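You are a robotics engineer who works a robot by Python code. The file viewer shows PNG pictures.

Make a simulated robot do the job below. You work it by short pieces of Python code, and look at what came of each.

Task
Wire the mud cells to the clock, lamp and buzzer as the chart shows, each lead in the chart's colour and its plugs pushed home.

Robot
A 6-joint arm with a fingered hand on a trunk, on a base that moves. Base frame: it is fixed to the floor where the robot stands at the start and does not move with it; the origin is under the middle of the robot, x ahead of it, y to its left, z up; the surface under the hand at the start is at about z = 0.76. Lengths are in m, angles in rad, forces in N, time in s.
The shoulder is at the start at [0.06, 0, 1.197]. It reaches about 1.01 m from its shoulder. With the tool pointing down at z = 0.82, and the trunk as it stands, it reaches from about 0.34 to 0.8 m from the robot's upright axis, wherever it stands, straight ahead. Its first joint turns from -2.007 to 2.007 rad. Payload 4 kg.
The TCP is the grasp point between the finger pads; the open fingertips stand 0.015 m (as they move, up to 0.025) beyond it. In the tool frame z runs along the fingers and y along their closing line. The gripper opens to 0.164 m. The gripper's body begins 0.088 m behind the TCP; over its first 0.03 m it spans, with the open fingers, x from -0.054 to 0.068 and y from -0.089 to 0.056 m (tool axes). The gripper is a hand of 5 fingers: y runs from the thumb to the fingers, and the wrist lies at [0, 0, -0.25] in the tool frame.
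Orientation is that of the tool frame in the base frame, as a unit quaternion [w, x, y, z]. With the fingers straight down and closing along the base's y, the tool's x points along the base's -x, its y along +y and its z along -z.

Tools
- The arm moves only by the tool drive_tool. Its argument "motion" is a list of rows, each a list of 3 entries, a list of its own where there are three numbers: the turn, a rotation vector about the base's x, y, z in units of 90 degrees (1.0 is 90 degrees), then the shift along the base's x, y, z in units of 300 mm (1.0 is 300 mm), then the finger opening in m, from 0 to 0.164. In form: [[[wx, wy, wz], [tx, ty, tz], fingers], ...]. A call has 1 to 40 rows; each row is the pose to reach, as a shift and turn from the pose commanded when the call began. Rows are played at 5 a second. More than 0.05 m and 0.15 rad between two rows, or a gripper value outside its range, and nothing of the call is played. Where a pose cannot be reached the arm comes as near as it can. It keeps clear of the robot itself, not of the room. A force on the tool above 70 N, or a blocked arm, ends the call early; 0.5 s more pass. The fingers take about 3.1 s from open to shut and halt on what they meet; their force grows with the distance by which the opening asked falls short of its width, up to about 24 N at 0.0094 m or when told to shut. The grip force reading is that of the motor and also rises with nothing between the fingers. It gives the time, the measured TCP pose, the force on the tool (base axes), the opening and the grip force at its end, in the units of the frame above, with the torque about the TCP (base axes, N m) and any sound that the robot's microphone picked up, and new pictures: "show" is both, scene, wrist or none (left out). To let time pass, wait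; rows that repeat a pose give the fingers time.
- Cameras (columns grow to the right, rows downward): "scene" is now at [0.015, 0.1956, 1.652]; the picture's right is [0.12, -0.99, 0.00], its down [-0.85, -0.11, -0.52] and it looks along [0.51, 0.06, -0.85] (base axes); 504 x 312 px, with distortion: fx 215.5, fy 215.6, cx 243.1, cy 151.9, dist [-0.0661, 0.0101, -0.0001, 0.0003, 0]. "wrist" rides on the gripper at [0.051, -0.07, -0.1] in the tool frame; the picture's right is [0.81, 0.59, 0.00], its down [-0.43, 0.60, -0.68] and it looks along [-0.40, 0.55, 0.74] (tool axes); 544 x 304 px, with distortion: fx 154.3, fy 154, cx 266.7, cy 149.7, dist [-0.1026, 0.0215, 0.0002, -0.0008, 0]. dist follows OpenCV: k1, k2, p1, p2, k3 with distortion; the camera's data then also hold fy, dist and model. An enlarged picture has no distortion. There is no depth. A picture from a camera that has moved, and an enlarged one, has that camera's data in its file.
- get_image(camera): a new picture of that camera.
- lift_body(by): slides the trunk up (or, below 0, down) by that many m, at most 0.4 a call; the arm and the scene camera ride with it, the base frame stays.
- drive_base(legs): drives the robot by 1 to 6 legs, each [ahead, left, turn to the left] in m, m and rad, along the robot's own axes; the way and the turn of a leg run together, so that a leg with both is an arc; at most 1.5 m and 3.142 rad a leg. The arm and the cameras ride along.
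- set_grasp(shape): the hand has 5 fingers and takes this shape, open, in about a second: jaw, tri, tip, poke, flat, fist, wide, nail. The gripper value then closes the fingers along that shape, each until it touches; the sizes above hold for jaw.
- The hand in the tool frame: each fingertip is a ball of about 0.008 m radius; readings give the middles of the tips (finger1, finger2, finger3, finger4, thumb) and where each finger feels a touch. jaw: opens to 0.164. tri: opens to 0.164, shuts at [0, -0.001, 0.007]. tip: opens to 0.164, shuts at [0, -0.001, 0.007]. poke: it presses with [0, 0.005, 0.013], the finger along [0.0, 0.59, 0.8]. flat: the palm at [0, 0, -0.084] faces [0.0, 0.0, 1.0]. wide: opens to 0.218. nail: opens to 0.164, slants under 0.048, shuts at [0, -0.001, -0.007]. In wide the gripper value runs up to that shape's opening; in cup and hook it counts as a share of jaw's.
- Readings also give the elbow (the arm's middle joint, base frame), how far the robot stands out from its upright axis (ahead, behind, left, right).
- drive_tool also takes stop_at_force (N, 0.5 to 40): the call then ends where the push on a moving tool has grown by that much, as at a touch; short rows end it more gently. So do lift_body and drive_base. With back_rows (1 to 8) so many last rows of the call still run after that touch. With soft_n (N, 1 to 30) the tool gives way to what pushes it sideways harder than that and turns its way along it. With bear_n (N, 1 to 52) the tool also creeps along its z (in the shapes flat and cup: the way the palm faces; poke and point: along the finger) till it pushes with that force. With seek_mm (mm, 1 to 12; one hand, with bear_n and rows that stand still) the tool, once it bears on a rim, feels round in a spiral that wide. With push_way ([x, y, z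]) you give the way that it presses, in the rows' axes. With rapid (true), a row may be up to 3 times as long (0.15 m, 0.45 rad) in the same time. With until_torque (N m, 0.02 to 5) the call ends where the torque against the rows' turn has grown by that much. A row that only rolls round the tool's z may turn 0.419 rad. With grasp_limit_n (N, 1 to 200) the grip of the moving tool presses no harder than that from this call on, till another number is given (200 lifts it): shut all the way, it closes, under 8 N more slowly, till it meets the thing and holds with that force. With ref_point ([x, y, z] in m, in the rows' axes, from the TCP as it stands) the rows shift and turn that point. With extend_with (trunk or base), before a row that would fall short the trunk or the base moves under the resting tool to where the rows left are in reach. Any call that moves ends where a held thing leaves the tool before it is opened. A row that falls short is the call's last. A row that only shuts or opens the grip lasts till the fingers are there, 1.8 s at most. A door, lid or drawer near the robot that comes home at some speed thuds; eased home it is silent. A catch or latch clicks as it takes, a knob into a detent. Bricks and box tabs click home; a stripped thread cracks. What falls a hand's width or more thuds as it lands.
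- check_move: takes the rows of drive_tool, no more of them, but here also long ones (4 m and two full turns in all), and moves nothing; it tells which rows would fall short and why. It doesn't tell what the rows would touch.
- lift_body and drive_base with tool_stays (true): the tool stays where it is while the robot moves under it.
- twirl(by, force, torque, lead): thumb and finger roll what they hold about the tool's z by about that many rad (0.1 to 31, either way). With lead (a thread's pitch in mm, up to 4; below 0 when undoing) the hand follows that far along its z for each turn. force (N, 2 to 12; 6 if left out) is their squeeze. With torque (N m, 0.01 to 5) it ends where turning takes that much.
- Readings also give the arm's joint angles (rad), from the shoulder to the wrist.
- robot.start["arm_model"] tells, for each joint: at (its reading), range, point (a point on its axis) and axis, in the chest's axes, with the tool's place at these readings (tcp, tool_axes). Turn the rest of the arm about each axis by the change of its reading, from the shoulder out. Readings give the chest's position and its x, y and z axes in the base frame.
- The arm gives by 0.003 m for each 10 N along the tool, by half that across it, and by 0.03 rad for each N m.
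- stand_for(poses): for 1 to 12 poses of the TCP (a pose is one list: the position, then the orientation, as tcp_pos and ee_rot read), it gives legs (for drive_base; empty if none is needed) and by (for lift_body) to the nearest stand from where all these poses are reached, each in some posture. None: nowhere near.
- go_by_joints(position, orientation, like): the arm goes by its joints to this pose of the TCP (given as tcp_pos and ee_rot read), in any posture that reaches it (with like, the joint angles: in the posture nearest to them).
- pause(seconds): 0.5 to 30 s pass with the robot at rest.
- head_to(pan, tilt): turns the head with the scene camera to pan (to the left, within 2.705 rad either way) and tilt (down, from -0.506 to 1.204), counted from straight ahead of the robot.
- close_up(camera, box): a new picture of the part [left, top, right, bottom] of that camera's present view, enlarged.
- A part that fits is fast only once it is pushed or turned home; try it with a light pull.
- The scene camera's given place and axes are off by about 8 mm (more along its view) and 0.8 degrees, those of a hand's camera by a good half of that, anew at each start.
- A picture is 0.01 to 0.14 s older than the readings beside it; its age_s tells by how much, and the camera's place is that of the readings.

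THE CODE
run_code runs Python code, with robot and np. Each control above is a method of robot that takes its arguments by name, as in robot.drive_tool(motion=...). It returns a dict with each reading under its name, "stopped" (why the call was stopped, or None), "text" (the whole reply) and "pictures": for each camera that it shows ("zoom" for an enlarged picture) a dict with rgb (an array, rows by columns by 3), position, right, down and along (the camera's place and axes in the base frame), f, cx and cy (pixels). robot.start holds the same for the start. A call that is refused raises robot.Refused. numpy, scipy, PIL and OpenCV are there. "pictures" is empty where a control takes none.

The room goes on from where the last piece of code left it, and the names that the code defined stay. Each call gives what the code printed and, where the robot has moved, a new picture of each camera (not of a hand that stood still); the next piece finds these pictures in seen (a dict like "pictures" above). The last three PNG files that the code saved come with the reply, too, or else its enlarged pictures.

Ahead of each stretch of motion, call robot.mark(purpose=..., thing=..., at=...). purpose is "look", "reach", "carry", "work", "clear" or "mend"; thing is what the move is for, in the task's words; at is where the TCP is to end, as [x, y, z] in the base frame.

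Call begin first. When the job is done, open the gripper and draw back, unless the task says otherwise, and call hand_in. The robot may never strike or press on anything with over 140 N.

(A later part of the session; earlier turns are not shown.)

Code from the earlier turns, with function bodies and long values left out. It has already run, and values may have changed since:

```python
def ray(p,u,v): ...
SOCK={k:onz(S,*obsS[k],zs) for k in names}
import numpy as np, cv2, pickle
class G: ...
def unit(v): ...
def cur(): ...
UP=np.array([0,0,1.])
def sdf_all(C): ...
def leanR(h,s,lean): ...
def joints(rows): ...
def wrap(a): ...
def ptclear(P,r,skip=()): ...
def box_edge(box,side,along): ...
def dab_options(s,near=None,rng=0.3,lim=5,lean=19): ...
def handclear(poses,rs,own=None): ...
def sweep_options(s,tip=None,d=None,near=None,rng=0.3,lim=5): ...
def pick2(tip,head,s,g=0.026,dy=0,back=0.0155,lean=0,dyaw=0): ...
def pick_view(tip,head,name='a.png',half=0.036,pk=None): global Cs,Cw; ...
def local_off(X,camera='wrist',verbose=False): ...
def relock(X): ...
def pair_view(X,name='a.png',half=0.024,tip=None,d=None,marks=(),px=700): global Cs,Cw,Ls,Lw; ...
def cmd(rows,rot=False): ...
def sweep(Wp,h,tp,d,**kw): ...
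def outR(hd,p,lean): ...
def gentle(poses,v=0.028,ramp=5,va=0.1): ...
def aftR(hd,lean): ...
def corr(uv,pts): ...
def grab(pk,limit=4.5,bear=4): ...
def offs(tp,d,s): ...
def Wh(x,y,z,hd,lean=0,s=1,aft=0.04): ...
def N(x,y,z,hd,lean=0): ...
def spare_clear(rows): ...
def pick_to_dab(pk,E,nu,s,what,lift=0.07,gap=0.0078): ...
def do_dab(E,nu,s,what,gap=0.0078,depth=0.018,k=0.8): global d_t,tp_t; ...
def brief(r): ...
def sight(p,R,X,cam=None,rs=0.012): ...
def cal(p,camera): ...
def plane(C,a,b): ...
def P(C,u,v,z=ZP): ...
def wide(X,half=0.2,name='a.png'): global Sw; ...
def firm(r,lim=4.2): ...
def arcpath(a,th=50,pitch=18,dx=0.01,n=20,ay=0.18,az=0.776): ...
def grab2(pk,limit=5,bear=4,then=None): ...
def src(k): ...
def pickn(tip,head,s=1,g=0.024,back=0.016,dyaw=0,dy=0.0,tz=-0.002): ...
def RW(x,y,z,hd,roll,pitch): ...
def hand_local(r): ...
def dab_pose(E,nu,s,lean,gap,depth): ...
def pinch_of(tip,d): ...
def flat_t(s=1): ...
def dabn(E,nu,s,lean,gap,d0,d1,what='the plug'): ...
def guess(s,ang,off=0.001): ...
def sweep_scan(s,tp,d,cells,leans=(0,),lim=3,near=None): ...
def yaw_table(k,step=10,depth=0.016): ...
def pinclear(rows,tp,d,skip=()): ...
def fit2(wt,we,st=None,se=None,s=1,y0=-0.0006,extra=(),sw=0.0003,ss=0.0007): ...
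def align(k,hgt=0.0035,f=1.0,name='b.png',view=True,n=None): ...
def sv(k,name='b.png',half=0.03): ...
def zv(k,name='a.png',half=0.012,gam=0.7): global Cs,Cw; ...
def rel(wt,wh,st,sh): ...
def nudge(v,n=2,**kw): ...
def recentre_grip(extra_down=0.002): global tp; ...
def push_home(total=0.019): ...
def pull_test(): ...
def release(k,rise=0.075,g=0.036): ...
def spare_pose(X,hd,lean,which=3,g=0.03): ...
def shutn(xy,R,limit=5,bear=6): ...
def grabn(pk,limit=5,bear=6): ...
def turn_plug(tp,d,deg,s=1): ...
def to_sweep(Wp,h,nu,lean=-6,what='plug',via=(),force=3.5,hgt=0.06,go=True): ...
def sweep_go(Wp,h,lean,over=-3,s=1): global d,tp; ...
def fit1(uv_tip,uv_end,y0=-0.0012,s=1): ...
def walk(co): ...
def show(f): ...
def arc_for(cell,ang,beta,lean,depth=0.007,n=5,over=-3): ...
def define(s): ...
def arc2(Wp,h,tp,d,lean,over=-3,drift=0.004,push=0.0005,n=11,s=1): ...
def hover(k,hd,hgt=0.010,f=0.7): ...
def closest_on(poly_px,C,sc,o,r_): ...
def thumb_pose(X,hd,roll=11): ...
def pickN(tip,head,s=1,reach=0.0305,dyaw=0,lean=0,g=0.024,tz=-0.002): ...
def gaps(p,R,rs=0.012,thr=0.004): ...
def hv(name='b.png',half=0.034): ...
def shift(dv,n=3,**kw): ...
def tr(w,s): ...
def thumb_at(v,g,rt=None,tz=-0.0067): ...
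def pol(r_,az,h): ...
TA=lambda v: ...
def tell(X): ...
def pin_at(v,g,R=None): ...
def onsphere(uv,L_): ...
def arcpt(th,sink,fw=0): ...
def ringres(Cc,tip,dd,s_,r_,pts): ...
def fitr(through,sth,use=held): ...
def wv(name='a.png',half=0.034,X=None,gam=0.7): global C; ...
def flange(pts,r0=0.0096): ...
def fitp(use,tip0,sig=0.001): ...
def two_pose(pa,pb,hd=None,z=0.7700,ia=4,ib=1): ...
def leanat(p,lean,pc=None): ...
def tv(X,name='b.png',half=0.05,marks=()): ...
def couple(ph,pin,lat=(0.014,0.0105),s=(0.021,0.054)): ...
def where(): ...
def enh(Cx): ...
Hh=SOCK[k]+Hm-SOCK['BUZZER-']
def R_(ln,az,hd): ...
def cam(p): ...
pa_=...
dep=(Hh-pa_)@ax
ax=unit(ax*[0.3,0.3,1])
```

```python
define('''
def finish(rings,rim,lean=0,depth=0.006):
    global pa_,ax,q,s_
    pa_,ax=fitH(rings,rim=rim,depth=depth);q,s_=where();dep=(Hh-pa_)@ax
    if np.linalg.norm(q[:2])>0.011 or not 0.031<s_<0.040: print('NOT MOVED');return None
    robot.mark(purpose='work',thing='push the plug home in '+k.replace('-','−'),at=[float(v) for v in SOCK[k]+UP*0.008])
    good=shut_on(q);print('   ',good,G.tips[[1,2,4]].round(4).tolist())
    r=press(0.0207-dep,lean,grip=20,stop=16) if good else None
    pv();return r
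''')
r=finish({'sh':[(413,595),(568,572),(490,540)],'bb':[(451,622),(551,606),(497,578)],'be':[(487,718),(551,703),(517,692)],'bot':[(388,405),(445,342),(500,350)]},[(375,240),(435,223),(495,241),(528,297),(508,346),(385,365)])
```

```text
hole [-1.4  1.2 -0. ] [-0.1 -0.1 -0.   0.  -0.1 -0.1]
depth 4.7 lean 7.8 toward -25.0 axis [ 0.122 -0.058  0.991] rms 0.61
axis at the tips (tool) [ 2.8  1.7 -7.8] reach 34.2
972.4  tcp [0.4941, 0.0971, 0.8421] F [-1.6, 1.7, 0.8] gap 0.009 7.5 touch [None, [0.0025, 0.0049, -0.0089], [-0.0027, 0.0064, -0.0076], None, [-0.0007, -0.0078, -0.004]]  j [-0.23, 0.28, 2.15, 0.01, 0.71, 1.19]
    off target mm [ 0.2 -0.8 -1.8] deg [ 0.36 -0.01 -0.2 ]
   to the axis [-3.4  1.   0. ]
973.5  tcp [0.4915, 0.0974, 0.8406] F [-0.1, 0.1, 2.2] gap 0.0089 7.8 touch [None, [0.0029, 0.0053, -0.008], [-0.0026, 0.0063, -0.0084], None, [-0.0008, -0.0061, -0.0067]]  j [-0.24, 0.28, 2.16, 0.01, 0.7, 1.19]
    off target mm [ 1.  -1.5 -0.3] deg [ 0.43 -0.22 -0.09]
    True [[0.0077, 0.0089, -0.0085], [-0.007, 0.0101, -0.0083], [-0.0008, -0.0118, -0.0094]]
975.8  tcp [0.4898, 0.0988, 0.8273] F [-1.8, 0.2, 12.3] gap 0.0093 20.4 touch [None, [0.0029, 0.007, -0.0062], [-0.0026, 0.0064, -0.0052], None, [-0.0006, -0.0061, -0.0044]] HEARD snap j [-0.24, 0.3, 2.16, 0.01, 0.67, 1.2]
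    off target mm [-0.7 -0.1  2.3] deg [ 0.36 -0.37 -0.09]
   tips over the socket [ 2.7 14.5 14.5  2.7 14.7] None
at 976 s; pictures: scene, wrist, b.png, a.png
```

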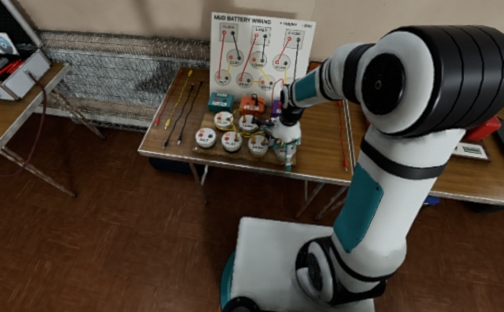

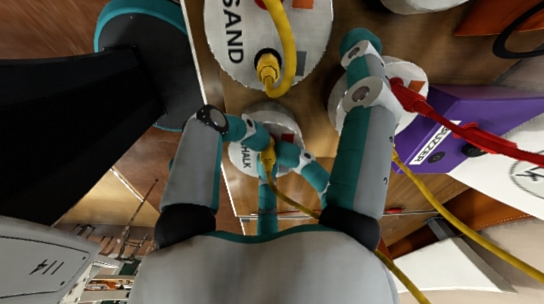

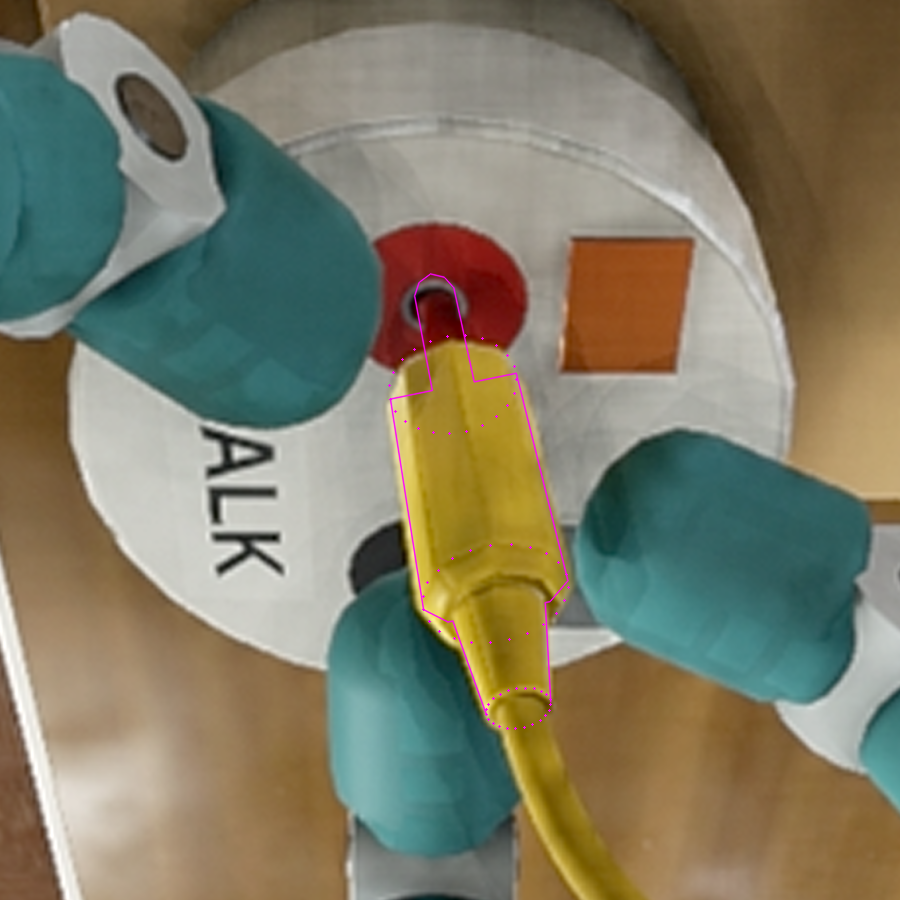

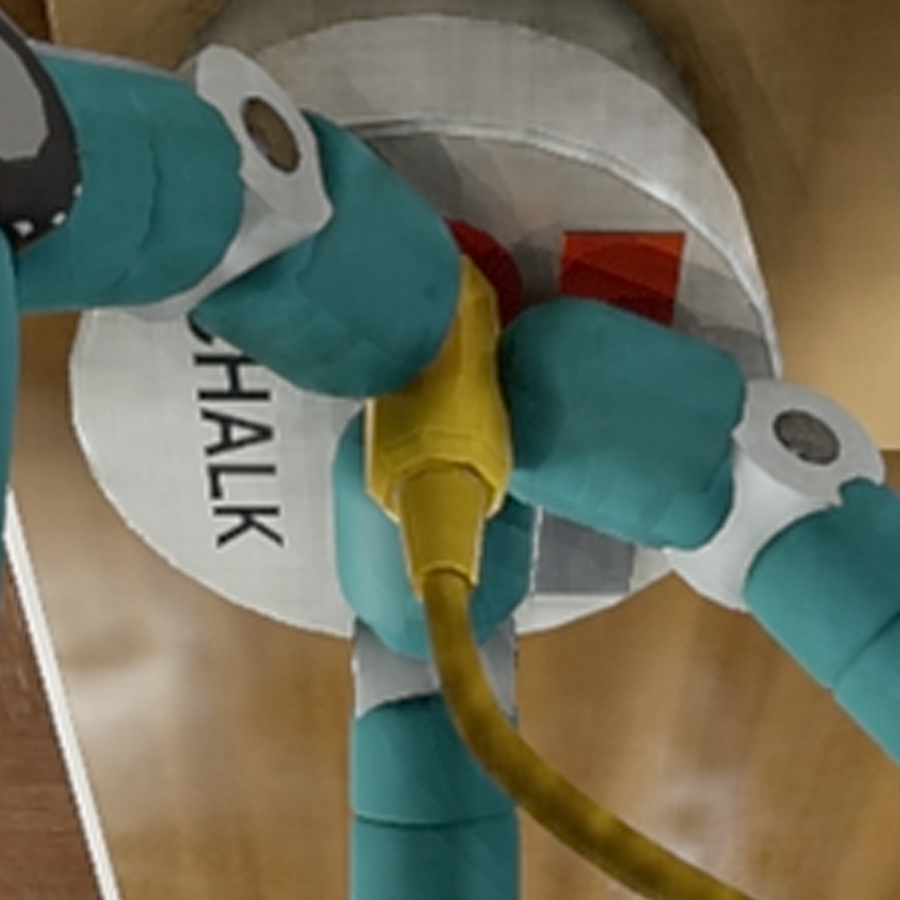

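```python
f=pull3(want=1.1)
r=reseat(0.008)
wide((0.50,0.50,0.77),0.09,'b.png');Sw0=Sw
wide((0.56,0.11,0.90),0.14)
```

```text
pull (up, Fz, rose) [(4.9, 0.6, 0.6), (6.0, 0.1, 0.7), (7.0, 0.0, 1.0), (8.0, -0.4, 0.8), (9.0, -1.8, 2.0)] None
   reseat [-2.08, 1.02, 9.73] None
at 981 s; pictures: scene, wrist, b.png, a.png
```

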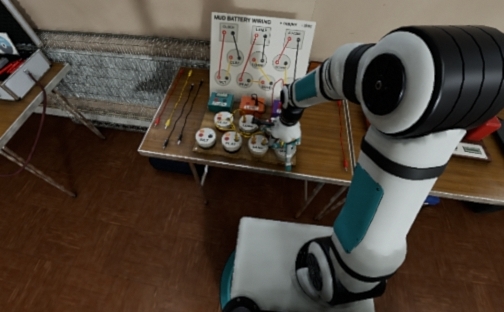

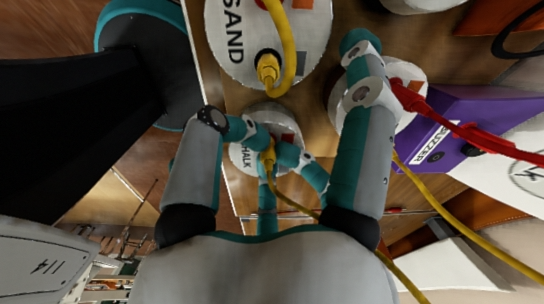

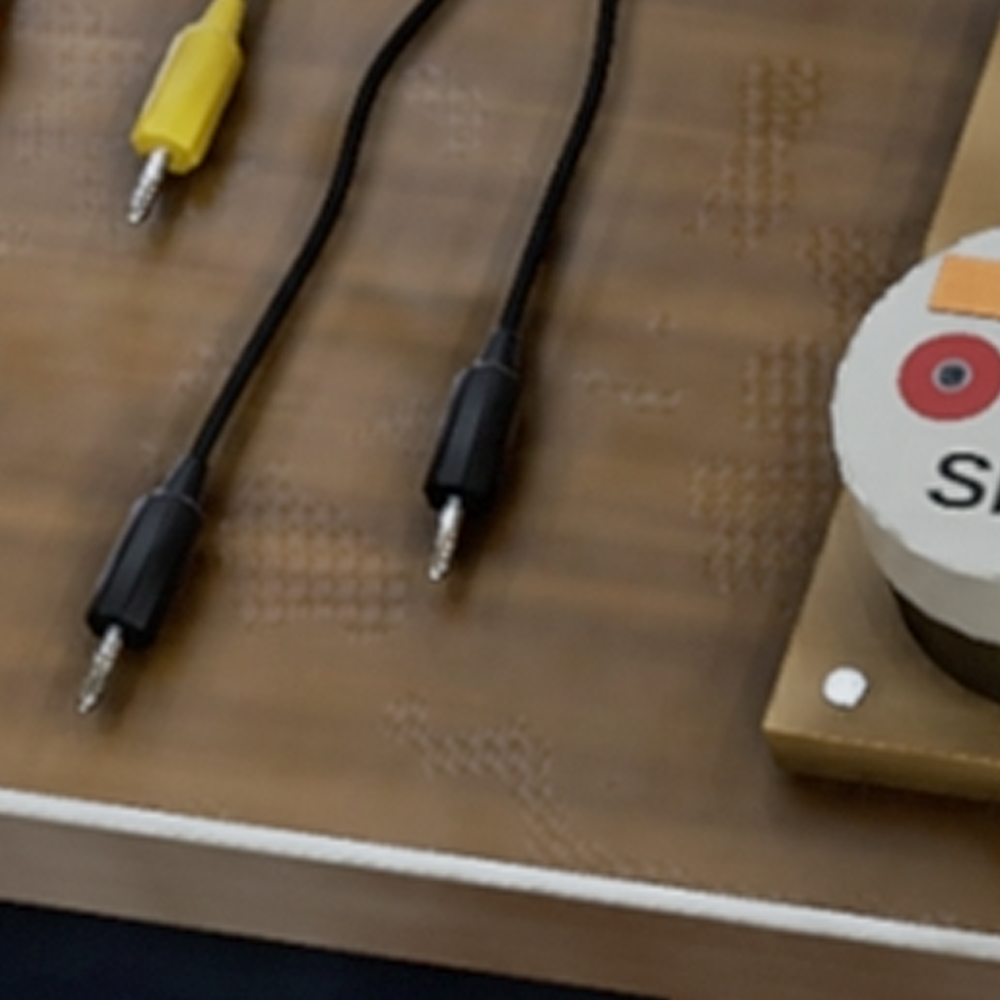

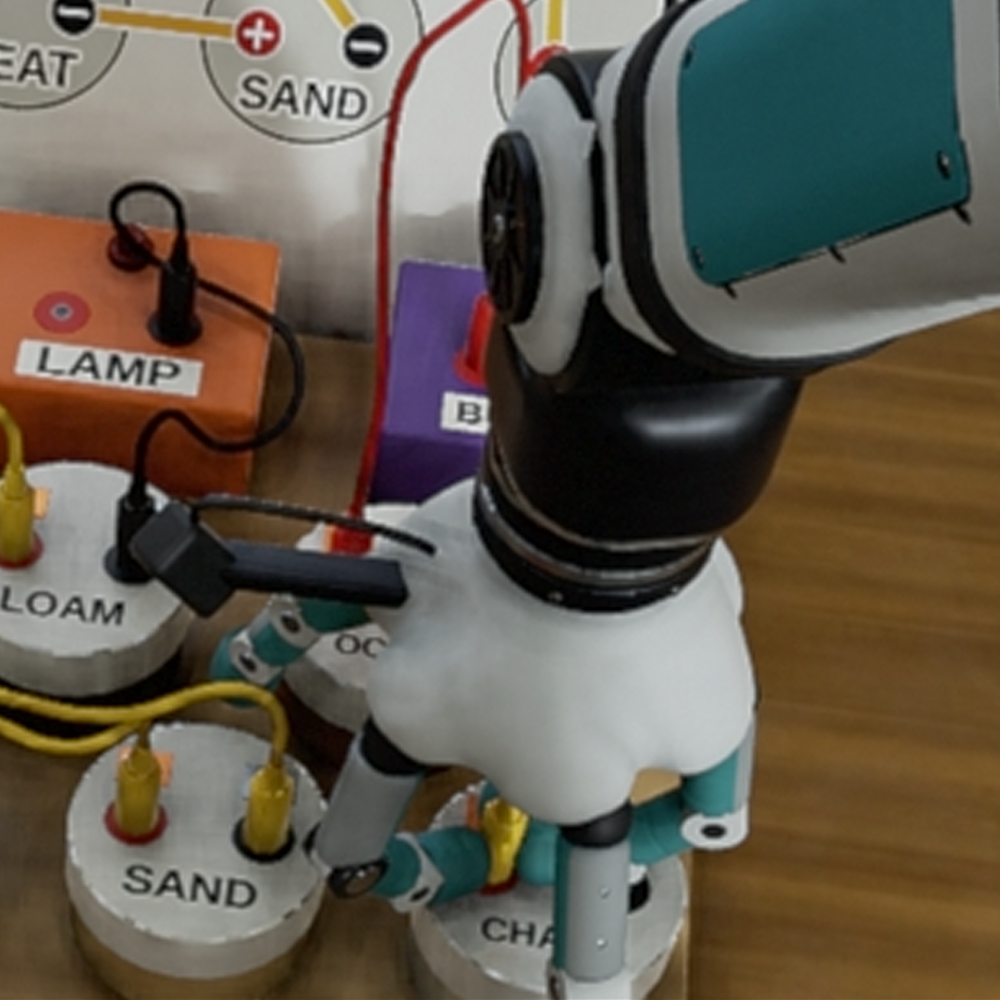

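```python
r=slide_out(-172,dist=0.04,z=0.095,first=0.05,then=(-0.005,0.0,0.03))
wide((0.58,0.11,0.88),0.15)
for kk in ('BUZZER-','CHALK-'):
    for s in (1,-1): hole_scan2(kk,s,ang=40,lean=24)
for s in (1,-1):
    G.s=s;print('s',s);dscan('CHALK',range(-130,-45,10),leans=(15.5,),dHs=(10,),ang=44)
```

```text
[(26.3, 'plug LOAM-', 'spare0', 0), (31.3, 'plug SAND-', 'fin4', 0), (40.1, 'plug OCHRE+', 'spare0', 0)]
988.4  tcp [0.4457, 0.0926, 0.9542] F [0.1, 0.5, -0.6] gap 0.031 0.0 touch None  j [-0.25, -0.04, 2.21, 0.01, 0.97, 1.21]
    off target mm [-0.2 -0.7 -0.9] deg [ 0.43 -0.22  0.  ]
BUZZER- s 1 | -102: 2(pBUZZER+) end 6(BUZZER,+0) see -6 | -96: 4(pBUZZER+) end 6(BUZZERtop,+0) see -5 | -90: 6(pBUZZER+) end 5(BUZZERtop,+0) see -3 | -84: 8(pBUZZER+) end 4(BUZZERtop,+0) see -3 | -78: 7(pBUZZER+) end 3(BUZZERtop,+0) see -2 | -72: 6(pBUZZER+) end 3(BUZZERtop,+0) see -1 | -66: 5(pBUZZER+) end 2(BUZZERtop,+0) see -2 | -60: 2(chart) end 2(BUZZERtop,+0) see -5
BUZZER- s -1 | -126: 3(pBUZZER+) end 5(BUZZERtop,+0) see 13 | -120: 5(pBUZZER+) end 4(BUZZERtop,+0) see 8 | -114: 6(pBUZZER+) end 3(BUZZERtop,+0) see 4 | -108: 7(pBUZZER+) end 2(BUZZERtop,+0) see -1 | -102: 8(pBUZZER+) end 2(BUZZERtop,+0) see -6 | -96: 6(pBUZZER+) end 2(BUZZERtop,+0) see -7 | -90: 4(pBUZZER+) end 2(BUZZERtop,+0) see -8 | -84: 2(pBUZZER+) end 2(BUZZERtop,+0) see -8 | 60: 2(pBUZZER+) end 1(pBUZZER+,+0) see -2 | 66: 3(BUZZER) end 5(pBUZZER+,+0) see -3
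CHALK- s 1 | -102: 2(pCHALK+) end 7(OCHRE,+0) see -6 | -96: 4(pCHALK+) end 2(SAND,+0) see -8 | -90: 6(pCHALK+) end 0(SAND,+3) see -7 | -60: 3(pCHALK+) end 0(SAND,+3) see -4 | -54: 2(pCHALK+) end 1(SAND,+0) see -4 | 42: 10(OCHRE) end 5(OCHRE,+0) see -6 | 48: 2(SAND) end 3(SAND,+0) see -4 | 90: 4(SAND) end 2(SAND,-3) see -2 | 96: 13(pCHALK+) end 8(CHALK,+0) see 2 | 102: 9(pCHALK+) end 8(CHALK,+0) see 6 | 108: 6(pCHALK+) end 6(pCHALK+,+0) see 4 | 114: 3(pCHALK+) end 2(pCHALK+,+0) see 3
CHALK- s -1 | -126: 3(pCHALK+) end 1(SAND,+3) see 1 | -120: 3(pSAND-) end 0(SAND,+3) see -3 | -96: 6(pCHALK+) end 0(SAND,+3) see 0 | -90: 4(pCHALK+) end 2(SAND,+3) see -2 | -84: 2(pCHALK+) end 8(CHALK,+0) see -3 | 78: 4(OCHRE) end 7(OCHRE,+0) see -5 | 84: 6(SAND) end 2(SAND,+0) see -4 | 132: 7(SAND) end 8(CHALK,+0) see -6 | 138: 9(pCHALK+) end 8(CHALK,+0) see -9 | 144: 6(pCHALK+) end 5(pCHALK+,+0) see -8 | 150: 2(pCHALK+) end 2(pCHALK+,+0) see -9
s 1
CHALK -130 15/10: -2 CHALK spare3 own -2 spare3 REACH
CHALK -120 15/10: -2 CHALK spare3 own -2 spare3
CHALK -110 15/10: -2 CHALK spare3 own -2 spare3
CHALK -100 15/10: -2 CHALK spare3 own -2 spare3
CHALK -90 15/10: -2 CHALK spare3 own -2 spare3
CHALK -80 15/10: -5 plug CHALK+ spare3 own -2 spare3
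CHALK -70 15/10: -8 plug CHALK+ spare3 own -2 spare3
CHALK -60 15/10: -11 plug CHALK+ spare3 own -2 spare3
CHALK -50 15/10: -14 plug CHALK+ spare3 own -2 spare3
s -1
CHALK -130 15/10: -13 plug CHALK+ spare0 own -2 spare0
CHALK -120 15/10: -10 plug CHALK+ spare0 own -2 spare0
CHALK -110 15/10: -7 plug CHALK+ spare0 own -2 spare0
CHALK -100 15/10: -4 plug CHALK+ spare0 own -2 spare0
CHALK -90 15/10: -2 CHALK spare0 own -2 spare0
CHALK -80 15/10: -2 CHALK spare0 own -2 spare0
CHALK -70 15/10: -2 CHALK spare0 own -2 spare0
CHALK -60 15/10: -2 CHALK spare0 own -2 spare0
CHALK -50 15/10: -2 CHALK spare0 own -2 spare0
at 988 s; pictures: scene, wrist, a.png
```

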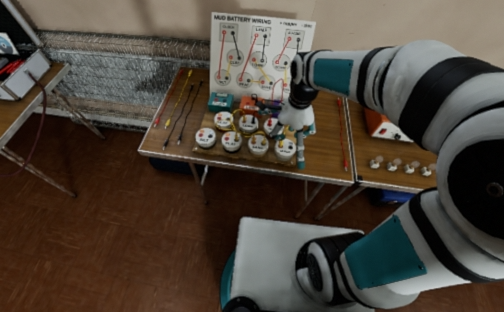

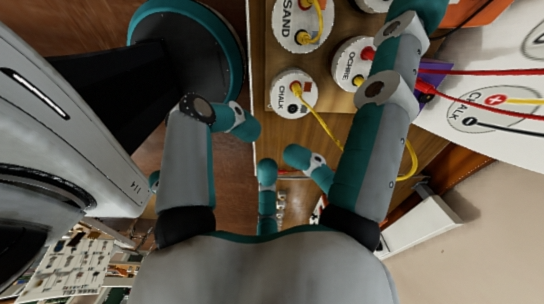

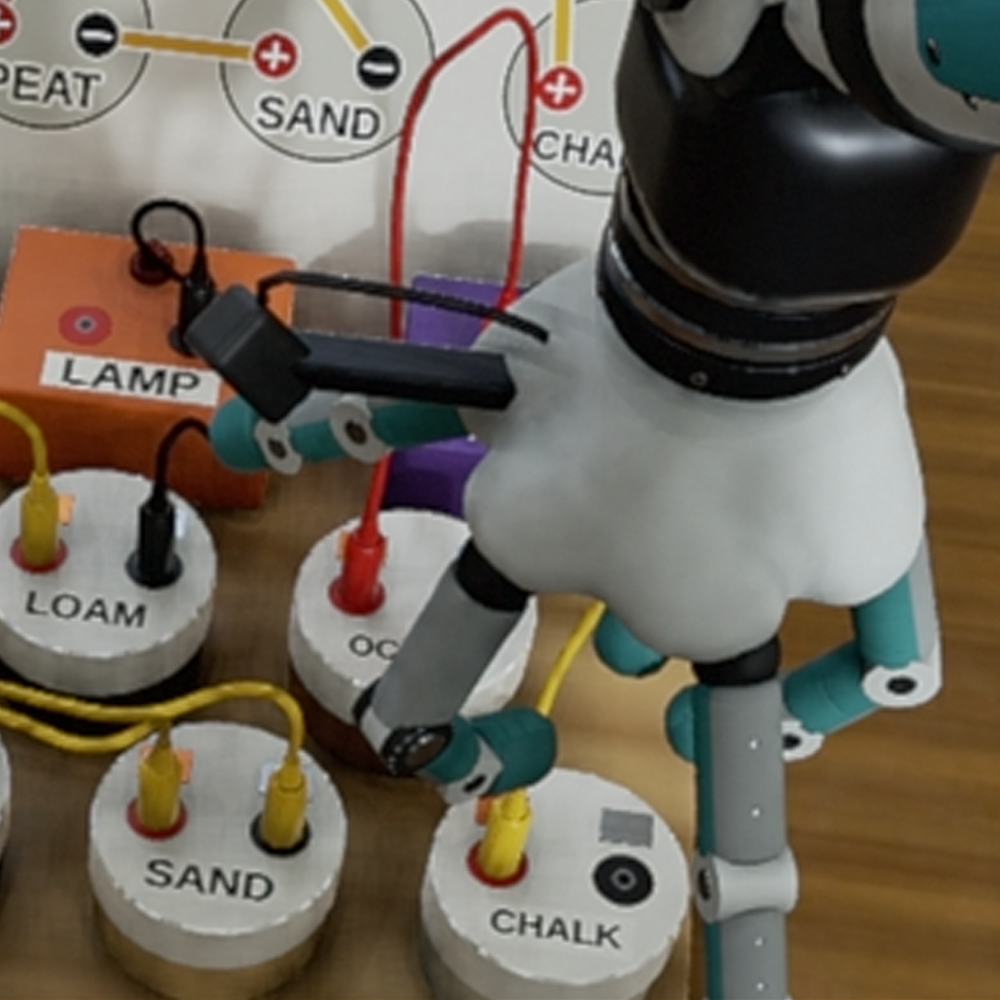

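```python
G.s=1;dscan('CHALK',list(range(140,181,10))+[-170,-160,-150,-140],leans=(20,),dHs=(11,),ang=45)
k='BUZZER-';tp=np.array([0.027,-0.004,0.0128]);d=unit(np.array([np.cos(np.radians(42)),-0.028,np.sin(np.radians(42))]))
pose_scan((12,16,20),(88,94,100,106,112))
pose_scan((16,22),(-84,-76,-68,-60))
show(sdf_all)
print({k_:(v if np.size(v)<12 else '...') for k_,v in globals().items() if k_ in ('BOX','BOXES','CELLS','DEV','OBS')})
```

```text
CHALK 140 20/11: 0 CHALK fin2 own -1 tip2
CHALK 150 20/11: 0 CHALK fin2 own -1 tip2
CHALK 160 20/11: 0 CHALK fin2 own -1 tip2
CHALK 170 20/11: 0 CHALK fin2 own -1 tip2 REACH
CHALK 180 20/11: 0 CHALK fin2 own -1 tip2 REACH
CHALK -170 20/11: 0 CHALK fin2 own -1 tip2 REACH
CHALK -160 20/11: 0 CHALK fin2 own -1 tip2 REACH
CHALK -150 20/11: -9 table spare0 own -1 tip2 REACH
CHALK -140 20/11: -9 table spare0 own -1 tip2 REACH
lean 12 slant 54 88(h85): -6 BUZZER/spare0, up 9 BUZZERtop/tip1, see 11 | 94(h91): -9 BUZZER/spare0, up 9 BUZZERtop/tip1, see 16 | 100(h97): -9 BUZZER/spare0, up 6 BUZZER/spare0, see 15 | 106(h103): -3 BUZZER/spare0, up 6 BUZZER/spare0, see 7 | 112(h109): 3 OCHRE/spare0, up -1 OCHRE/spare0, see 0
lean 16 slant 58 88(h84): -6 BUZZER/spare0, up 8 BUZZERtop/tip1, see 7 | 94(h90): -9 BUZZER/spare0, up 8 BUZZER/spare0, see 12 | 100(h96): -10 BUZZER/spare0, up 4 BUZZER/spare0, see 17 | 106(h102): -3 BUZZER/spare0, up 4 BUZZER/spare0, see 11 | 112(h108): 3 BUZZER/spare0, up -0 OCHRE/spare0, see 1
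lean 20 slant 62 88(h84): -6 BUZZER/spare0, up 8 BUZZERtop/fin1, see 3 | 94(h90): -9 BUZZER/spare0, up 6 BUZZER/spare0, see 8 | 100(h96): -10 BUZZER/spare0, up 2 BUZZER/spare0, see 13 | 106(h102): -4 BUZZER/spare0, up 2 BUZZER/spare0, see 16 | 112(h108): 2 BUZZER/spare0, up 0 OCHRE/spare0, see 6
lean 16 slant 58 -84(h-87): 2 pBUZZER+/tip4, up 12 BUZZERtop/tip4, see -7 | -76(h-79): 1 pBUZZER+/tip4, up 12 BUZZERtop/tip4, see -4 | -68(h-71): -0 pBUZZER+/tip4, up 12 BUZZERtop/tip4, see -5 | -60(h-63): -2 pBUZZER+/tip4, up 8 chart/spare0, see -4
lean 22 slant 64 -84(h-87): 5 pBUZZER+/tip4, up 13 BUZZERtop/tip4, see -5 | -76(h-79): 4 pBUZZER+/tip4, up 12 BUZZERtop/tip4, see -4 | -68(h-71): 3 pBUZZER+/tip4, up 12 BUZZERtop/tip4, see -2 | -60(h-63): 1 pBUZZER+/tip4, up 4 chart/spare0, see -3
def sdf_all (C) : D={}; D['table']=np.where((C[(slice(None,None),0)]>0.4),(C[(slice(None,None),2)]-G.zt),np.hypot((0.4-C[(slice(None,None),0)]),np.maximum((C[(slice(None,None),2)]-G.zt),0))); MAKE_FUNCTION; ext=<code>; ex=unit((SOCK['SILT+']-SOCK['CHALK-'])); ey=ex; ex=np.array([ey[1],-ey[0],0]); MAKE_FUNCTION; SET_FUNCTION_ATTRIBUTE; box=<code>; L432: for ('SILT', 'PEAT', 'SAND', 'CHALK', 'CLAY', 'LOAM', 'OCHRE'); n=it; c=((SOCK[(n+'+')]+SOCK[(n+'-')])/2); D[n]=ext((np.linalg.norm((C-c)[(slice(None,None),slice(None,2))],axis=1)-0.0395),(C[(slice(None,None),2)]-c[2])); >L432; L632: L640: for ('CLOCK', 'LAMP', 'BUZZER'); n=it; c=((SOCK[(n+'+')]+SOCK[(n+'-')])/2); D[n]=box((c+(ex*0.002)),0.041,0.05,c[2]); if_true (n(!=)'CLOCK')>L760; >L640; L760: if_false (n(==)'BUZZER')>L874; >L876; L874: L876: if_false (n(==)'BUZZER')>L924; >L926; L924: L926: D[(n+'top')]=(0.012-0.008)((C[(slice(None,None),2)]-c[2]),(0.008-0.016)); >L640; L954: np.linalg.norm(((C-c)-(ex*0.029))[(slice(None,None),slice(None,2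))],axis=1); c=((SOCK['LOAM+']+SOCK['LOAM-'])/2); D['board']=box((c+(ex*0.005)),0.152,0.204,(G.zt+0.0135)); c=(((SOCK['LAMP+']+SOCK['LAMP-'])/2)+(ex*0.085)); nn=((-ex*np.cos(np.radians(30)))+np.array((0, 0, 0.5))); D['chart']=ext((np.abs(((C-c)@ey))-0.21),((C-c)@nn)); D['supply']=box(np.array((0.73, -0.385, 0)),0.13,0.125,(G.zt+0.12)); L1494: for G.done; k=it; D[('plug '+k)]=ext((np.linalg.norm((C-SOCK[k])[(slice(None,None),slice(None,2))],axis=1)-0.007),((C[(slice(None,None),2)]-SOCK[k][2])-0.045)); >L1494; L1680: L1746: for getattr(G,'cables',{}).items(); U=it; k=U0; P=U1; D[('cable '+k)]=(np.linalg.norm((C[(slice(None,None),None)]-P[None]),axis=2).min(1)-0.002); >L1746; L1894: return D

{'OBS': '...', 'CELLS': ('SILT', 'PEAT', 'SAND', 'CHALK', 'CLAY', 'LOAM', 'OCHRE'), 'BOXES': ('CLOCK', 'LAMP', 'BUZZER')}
at 988 s; pictures: none, as the robot has not moved
```

```python
Tt=P(Sw0,435,580,0.7655);Te=P(Sw0,508,330,0.7665);Th=np.degrees(np.arctan2(*(Tt-Te)[[1,0]]));print(Tt,Te,Th,np.linalg.norm(Tt-Te))
for p_,ln in [((0.56,0.50,1.05),10),((0.56,0.48,1.15),25),((0.56,0.42,1.27),35),((0.58,0.25,1.30),33),((0.60,0.1,1.30),33),((0.61,-0.05,1.28),30),((0.625,-0.115,1.15),18),((0.625,-0.115,1.06),10)]:
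    j=joints([(np.array(p_),leanR(180,1,ln),0)]);print(p_,ln,j['err'],j['end'])
k='CHALK-'
r=approach(Tt,Th,[((0.45,0.22,0.985),80),((0.48,0.40,0.97),140),((0.51,0.49,0.90),172)],'black lead',s=1,reach=0.031,vl=0.035,va=0.14)
```

```text
[0.4844 0.5087 0.7655] [0.5397 0.5105 0.7665] -178.080250517464 0.05527472204993421
(0.56, 0.5, 1.05) 10 0.0 [-0.85, 0.74, 0.89, -0.13, 1.4, -0.71]
(0.56, 0.48, 1.15) 25 0.0 [-0.9, 0.53, 1.01, -0.35, 1.33, -0.63]
(0.56, 0.42, 1.27) 35 0.0 [-0.89, 0.34, 1.04, -0.47, 1.36, -0.67]
(0.58, 0.25, 1.3) 33 0.0 [-0.6, 0.06, 1.32, -0.33, 1.29, -0.95]
(0.6, 0.1, 1.3) 33 0.0 [-0.26, -0.07, 1.46, -0.15, 1.19, -1.29]
(0.61, -0.05, 1.28) 30 0.0 [0.11, -0.05, 1.48, 0.06, 1.2, -1.69]
(0.625, -0.115, 1.15) 18 0.0 [0.23, 0.12, 1.55, 0.08, 1.16, -1.82]
(0.625, -0.115, 1.06) 10 0.0 [0.21, 0.24, 1.61, 0.04, 1.13, -1.8]
23 0.0 [0.05, 0.08, 0.08, 0.01, 0.04, 0.12] (np.float64(0.99), np.float64(1.16)) (np.float64(-0.74), np.float64(1.19)) [(14.5, 'SILT', 'fin4', 22), (16.0, 'table', 'tip1', 22), (28.1, 'board', 'fin4', 22), (60.5, 'CLOCK', 'spare3', 21)] | at the pick: t/spare0 2.2,t/fin1 5.2,t/tip1 0.0,t/fin2 5.2,t/tip2 0.0,t/spare3 2.2,t/fin4 5.2,t/tip4 0.0
993.4  tcp [0.5153, 0.5106, 0.7753] F [0.3, 0.2, -0.6] gap 0.026 0.2 touch None  j [-0.86, 0.98, 1.15, -0.0, 1.02, -0.73]
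    off target mm [-0.1 -0.3 -1.9] deg [-0.69  0.22 -0.32]
at 993 s; pictures: scene, wrist, b.png
```

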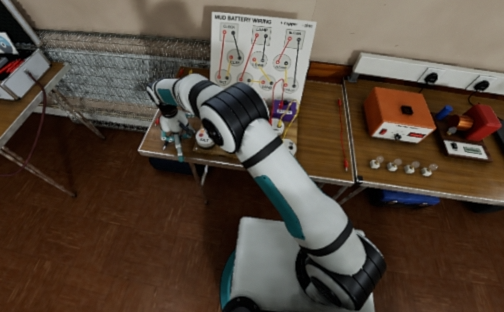

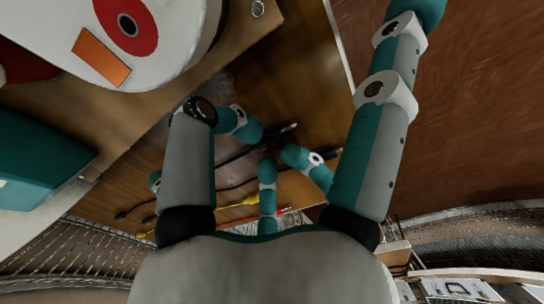

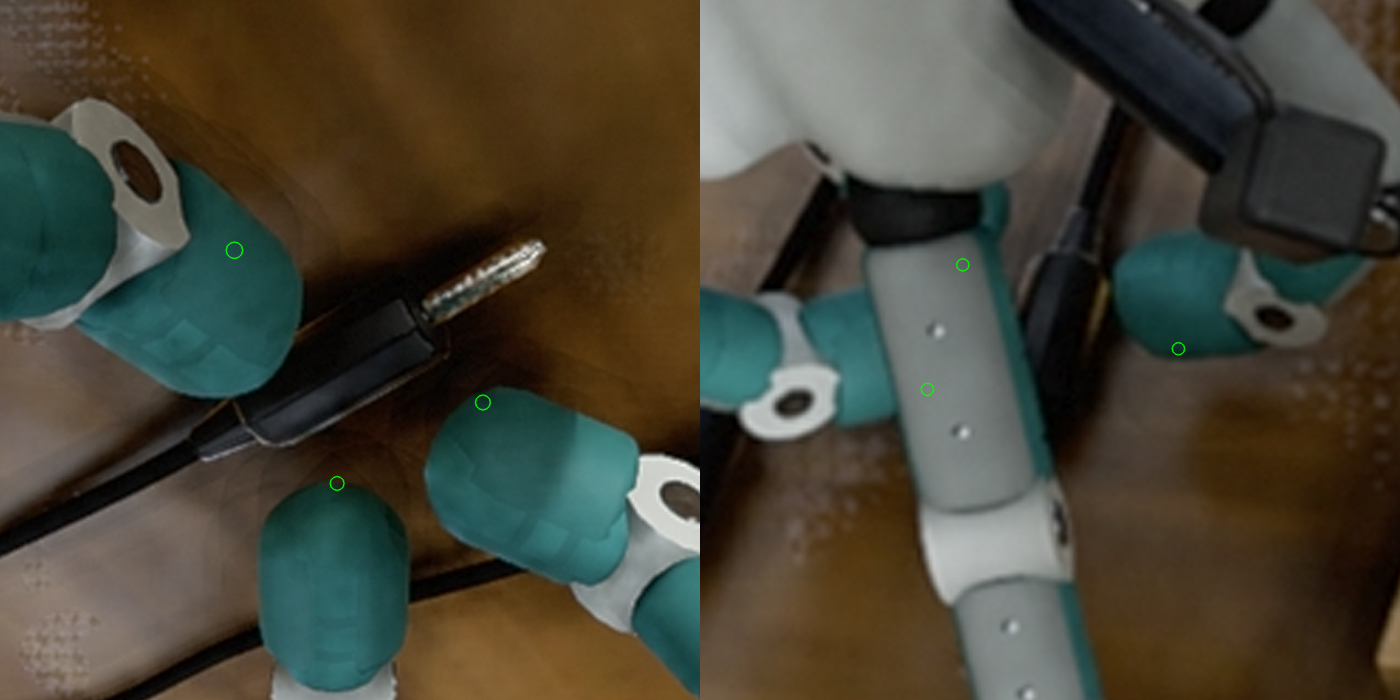

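```python
good=take((545,244),(194,447),reach=0.031);print(good)
wide((0.60,0.03,0.85),0.17);SwR=Sw
wv('b.png')
```

```text
{'wt': [0.4846, 0.51, 0.7664], 'we': [0.54, 0.5117, 0.7664]}
tip [0.4847 0.51   0.7664] head -178.2 length 0.0555
   shift [  0.3   1.6 -14.1] turn 0.2
   pressed [0.7683 0.7691 0.7688] [-0.26, -0.11, 2.65] [None, [0.0117, 0.0172, 0.0009], [-0.0124, 0.0166, -0.0003], None, [-0.0005, -0.021, 0.0002]]
   shut 996.7 gap 0.0109 5.0 z [0.7715 0.7671 0.7669 0.772  0.7679] [None, [0.0074, 0.0074, -0.0027], [-0.0082, 0.0085, -0.0032], None, [0.0002, -0.0098, -0.005]] [-0.11, 0.37, 4.44]
   eased 998.0 gap 0.0136 force 5.0 [[0.0077, 0.0053, -0.0077], [-0.0066, 0.0052, -0.0085], [0.0005, -0.0069, -0.0079]] GOOD
True
at 998 s; pictures: scene, wrist, a.png, b.png
```

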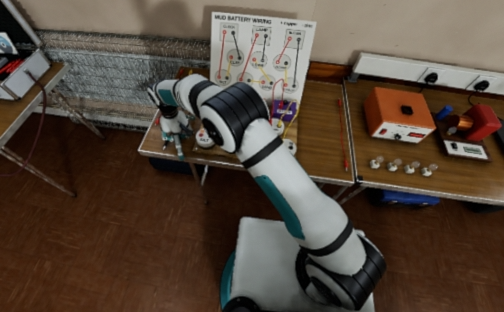

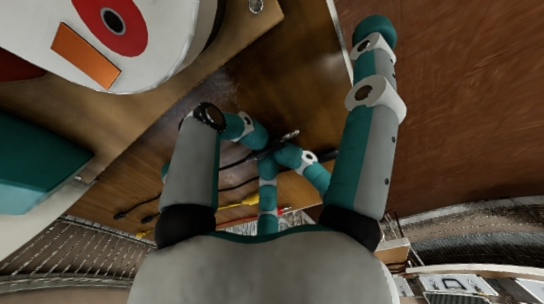

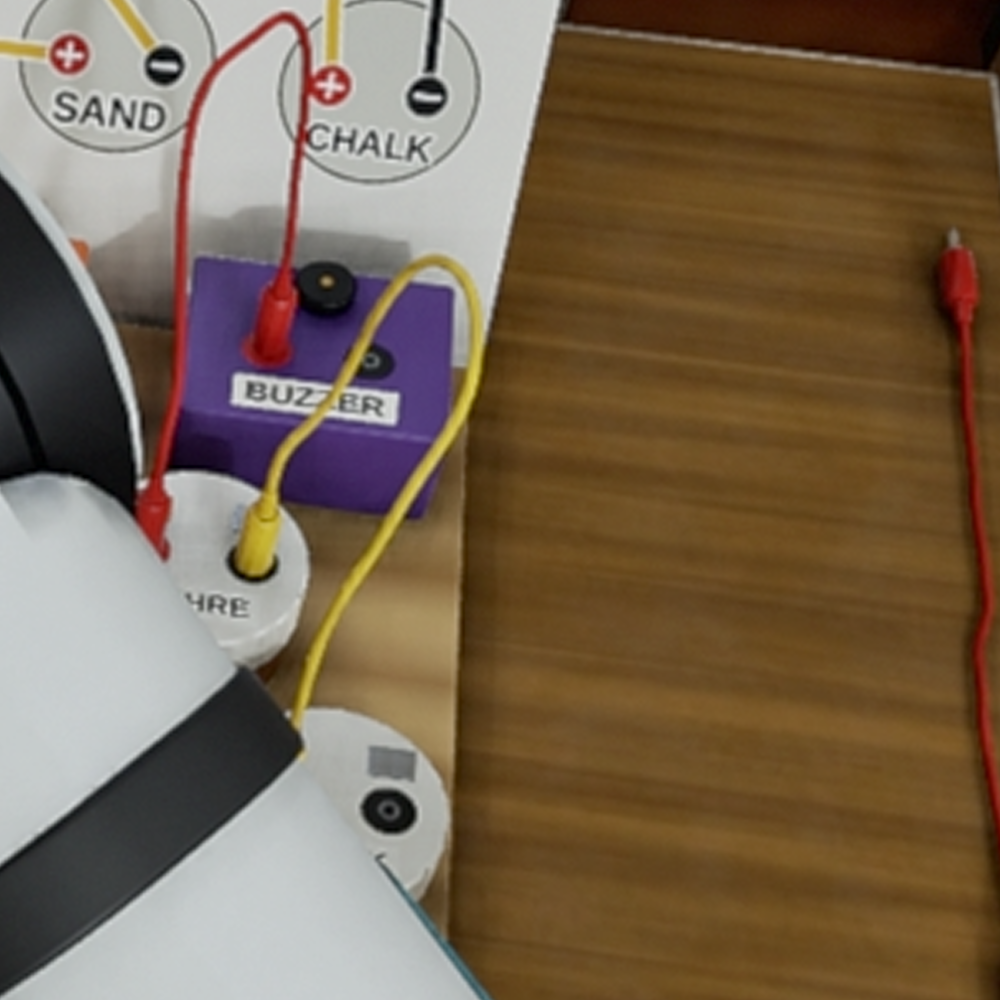

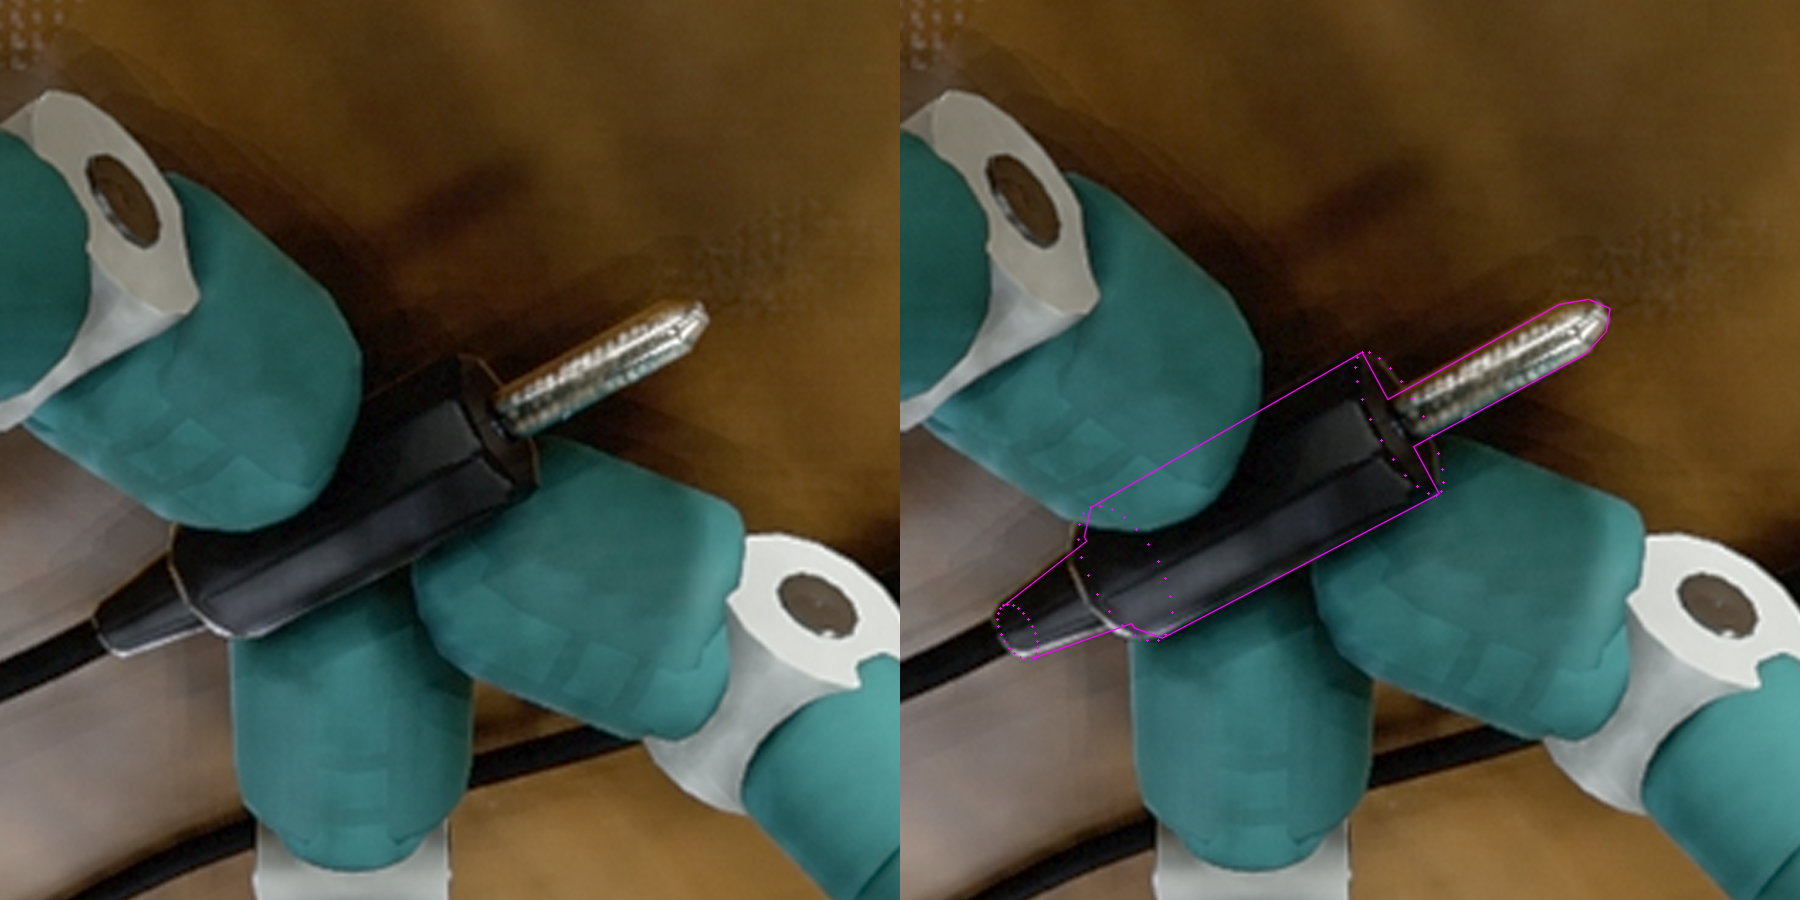

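```python
o,dr=ray(SwR,445,258)
B1=SOCK['OCHRE-']+UP*0.038;B2=SOCK['CHALK+']+UP*0.038
ts=np.linspace(0.6,1.0,400);Xs=o+ts[:,None]*dr;L_=np.linalg.norm(Xs-B1,axis=1)+np.linalg.norm(Xs-B2,axis=1);ok=(np.abs(L_-0.275)<0.001);print(Xs[ok][[0,-1]])
define('''
def carry(W,what,vl=0.024,limit=7,need=5,purpose='carry'):
    a=cur();pp=resample(smooth([a]+[(np.array(p_,float),leanR(h_,G.s,l_),a[2]) for p_,h_,l_ in W]),vl=vl,va=0.1)
    G.spare='now';j=joints(pp);w=worst(pp[2:],rs=0.013);print(len(pp),j['err'],j['step'],j['j6'],j['j7'],w[:2])
    if j['err']>0.002 or w[0][0]<need: print('NOT MOVED');return None
    robot.mark(purpose=purpose,thing=what,at=[float(v) for v in pp[-1][0]])
    return play(pp,grasp_limit_n=limit)
''')
p0=cur()[0]
r=carry([(p0+UP*0.03,181,0),((0.53,0.51,0.90),181,3),((0.55,0.505,1.04),180,13),((0.555,0.49,1.13),180,25)],'black lead to the right lane',need=2)
wv('b.png');wide((0.60,0.49,0.97),0.2)
```

```text
[[0.5756 0.0768 0.98  ]
 [0.659  0.0593 0.9008]]
17 0.0 [0.01, 0.04, 0.02, 0.05, 0.04, 0.02] (np.float64(1.01), np.float64(1.3)) (np.float64(-0.74), np.float64(-0.6)) [(41.6, 'SILT', 'fin4', 0), (55.8, 'table', 'spare0', 0)]
1001.9  tcp [0.5554, 0.4907, 1.1276] F [-0.2, 0.3, 0.3] gap 0.0122 7.0 touch [None, [0.0069, 0.0049, -0.0074], [-0.0066, 0.0043, -0.0076], None, [0.0003, -0.0073, -0.0083]]  j [-0.92, 0.55, 1.04, -0.36, 1.31, -0.59]
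    off target mm [ 0.4  0.7 -2.4] deg [-0.46  0.29 -0.57]
at 1003 s; pictures: scene, wrist, b.png, a.png
```

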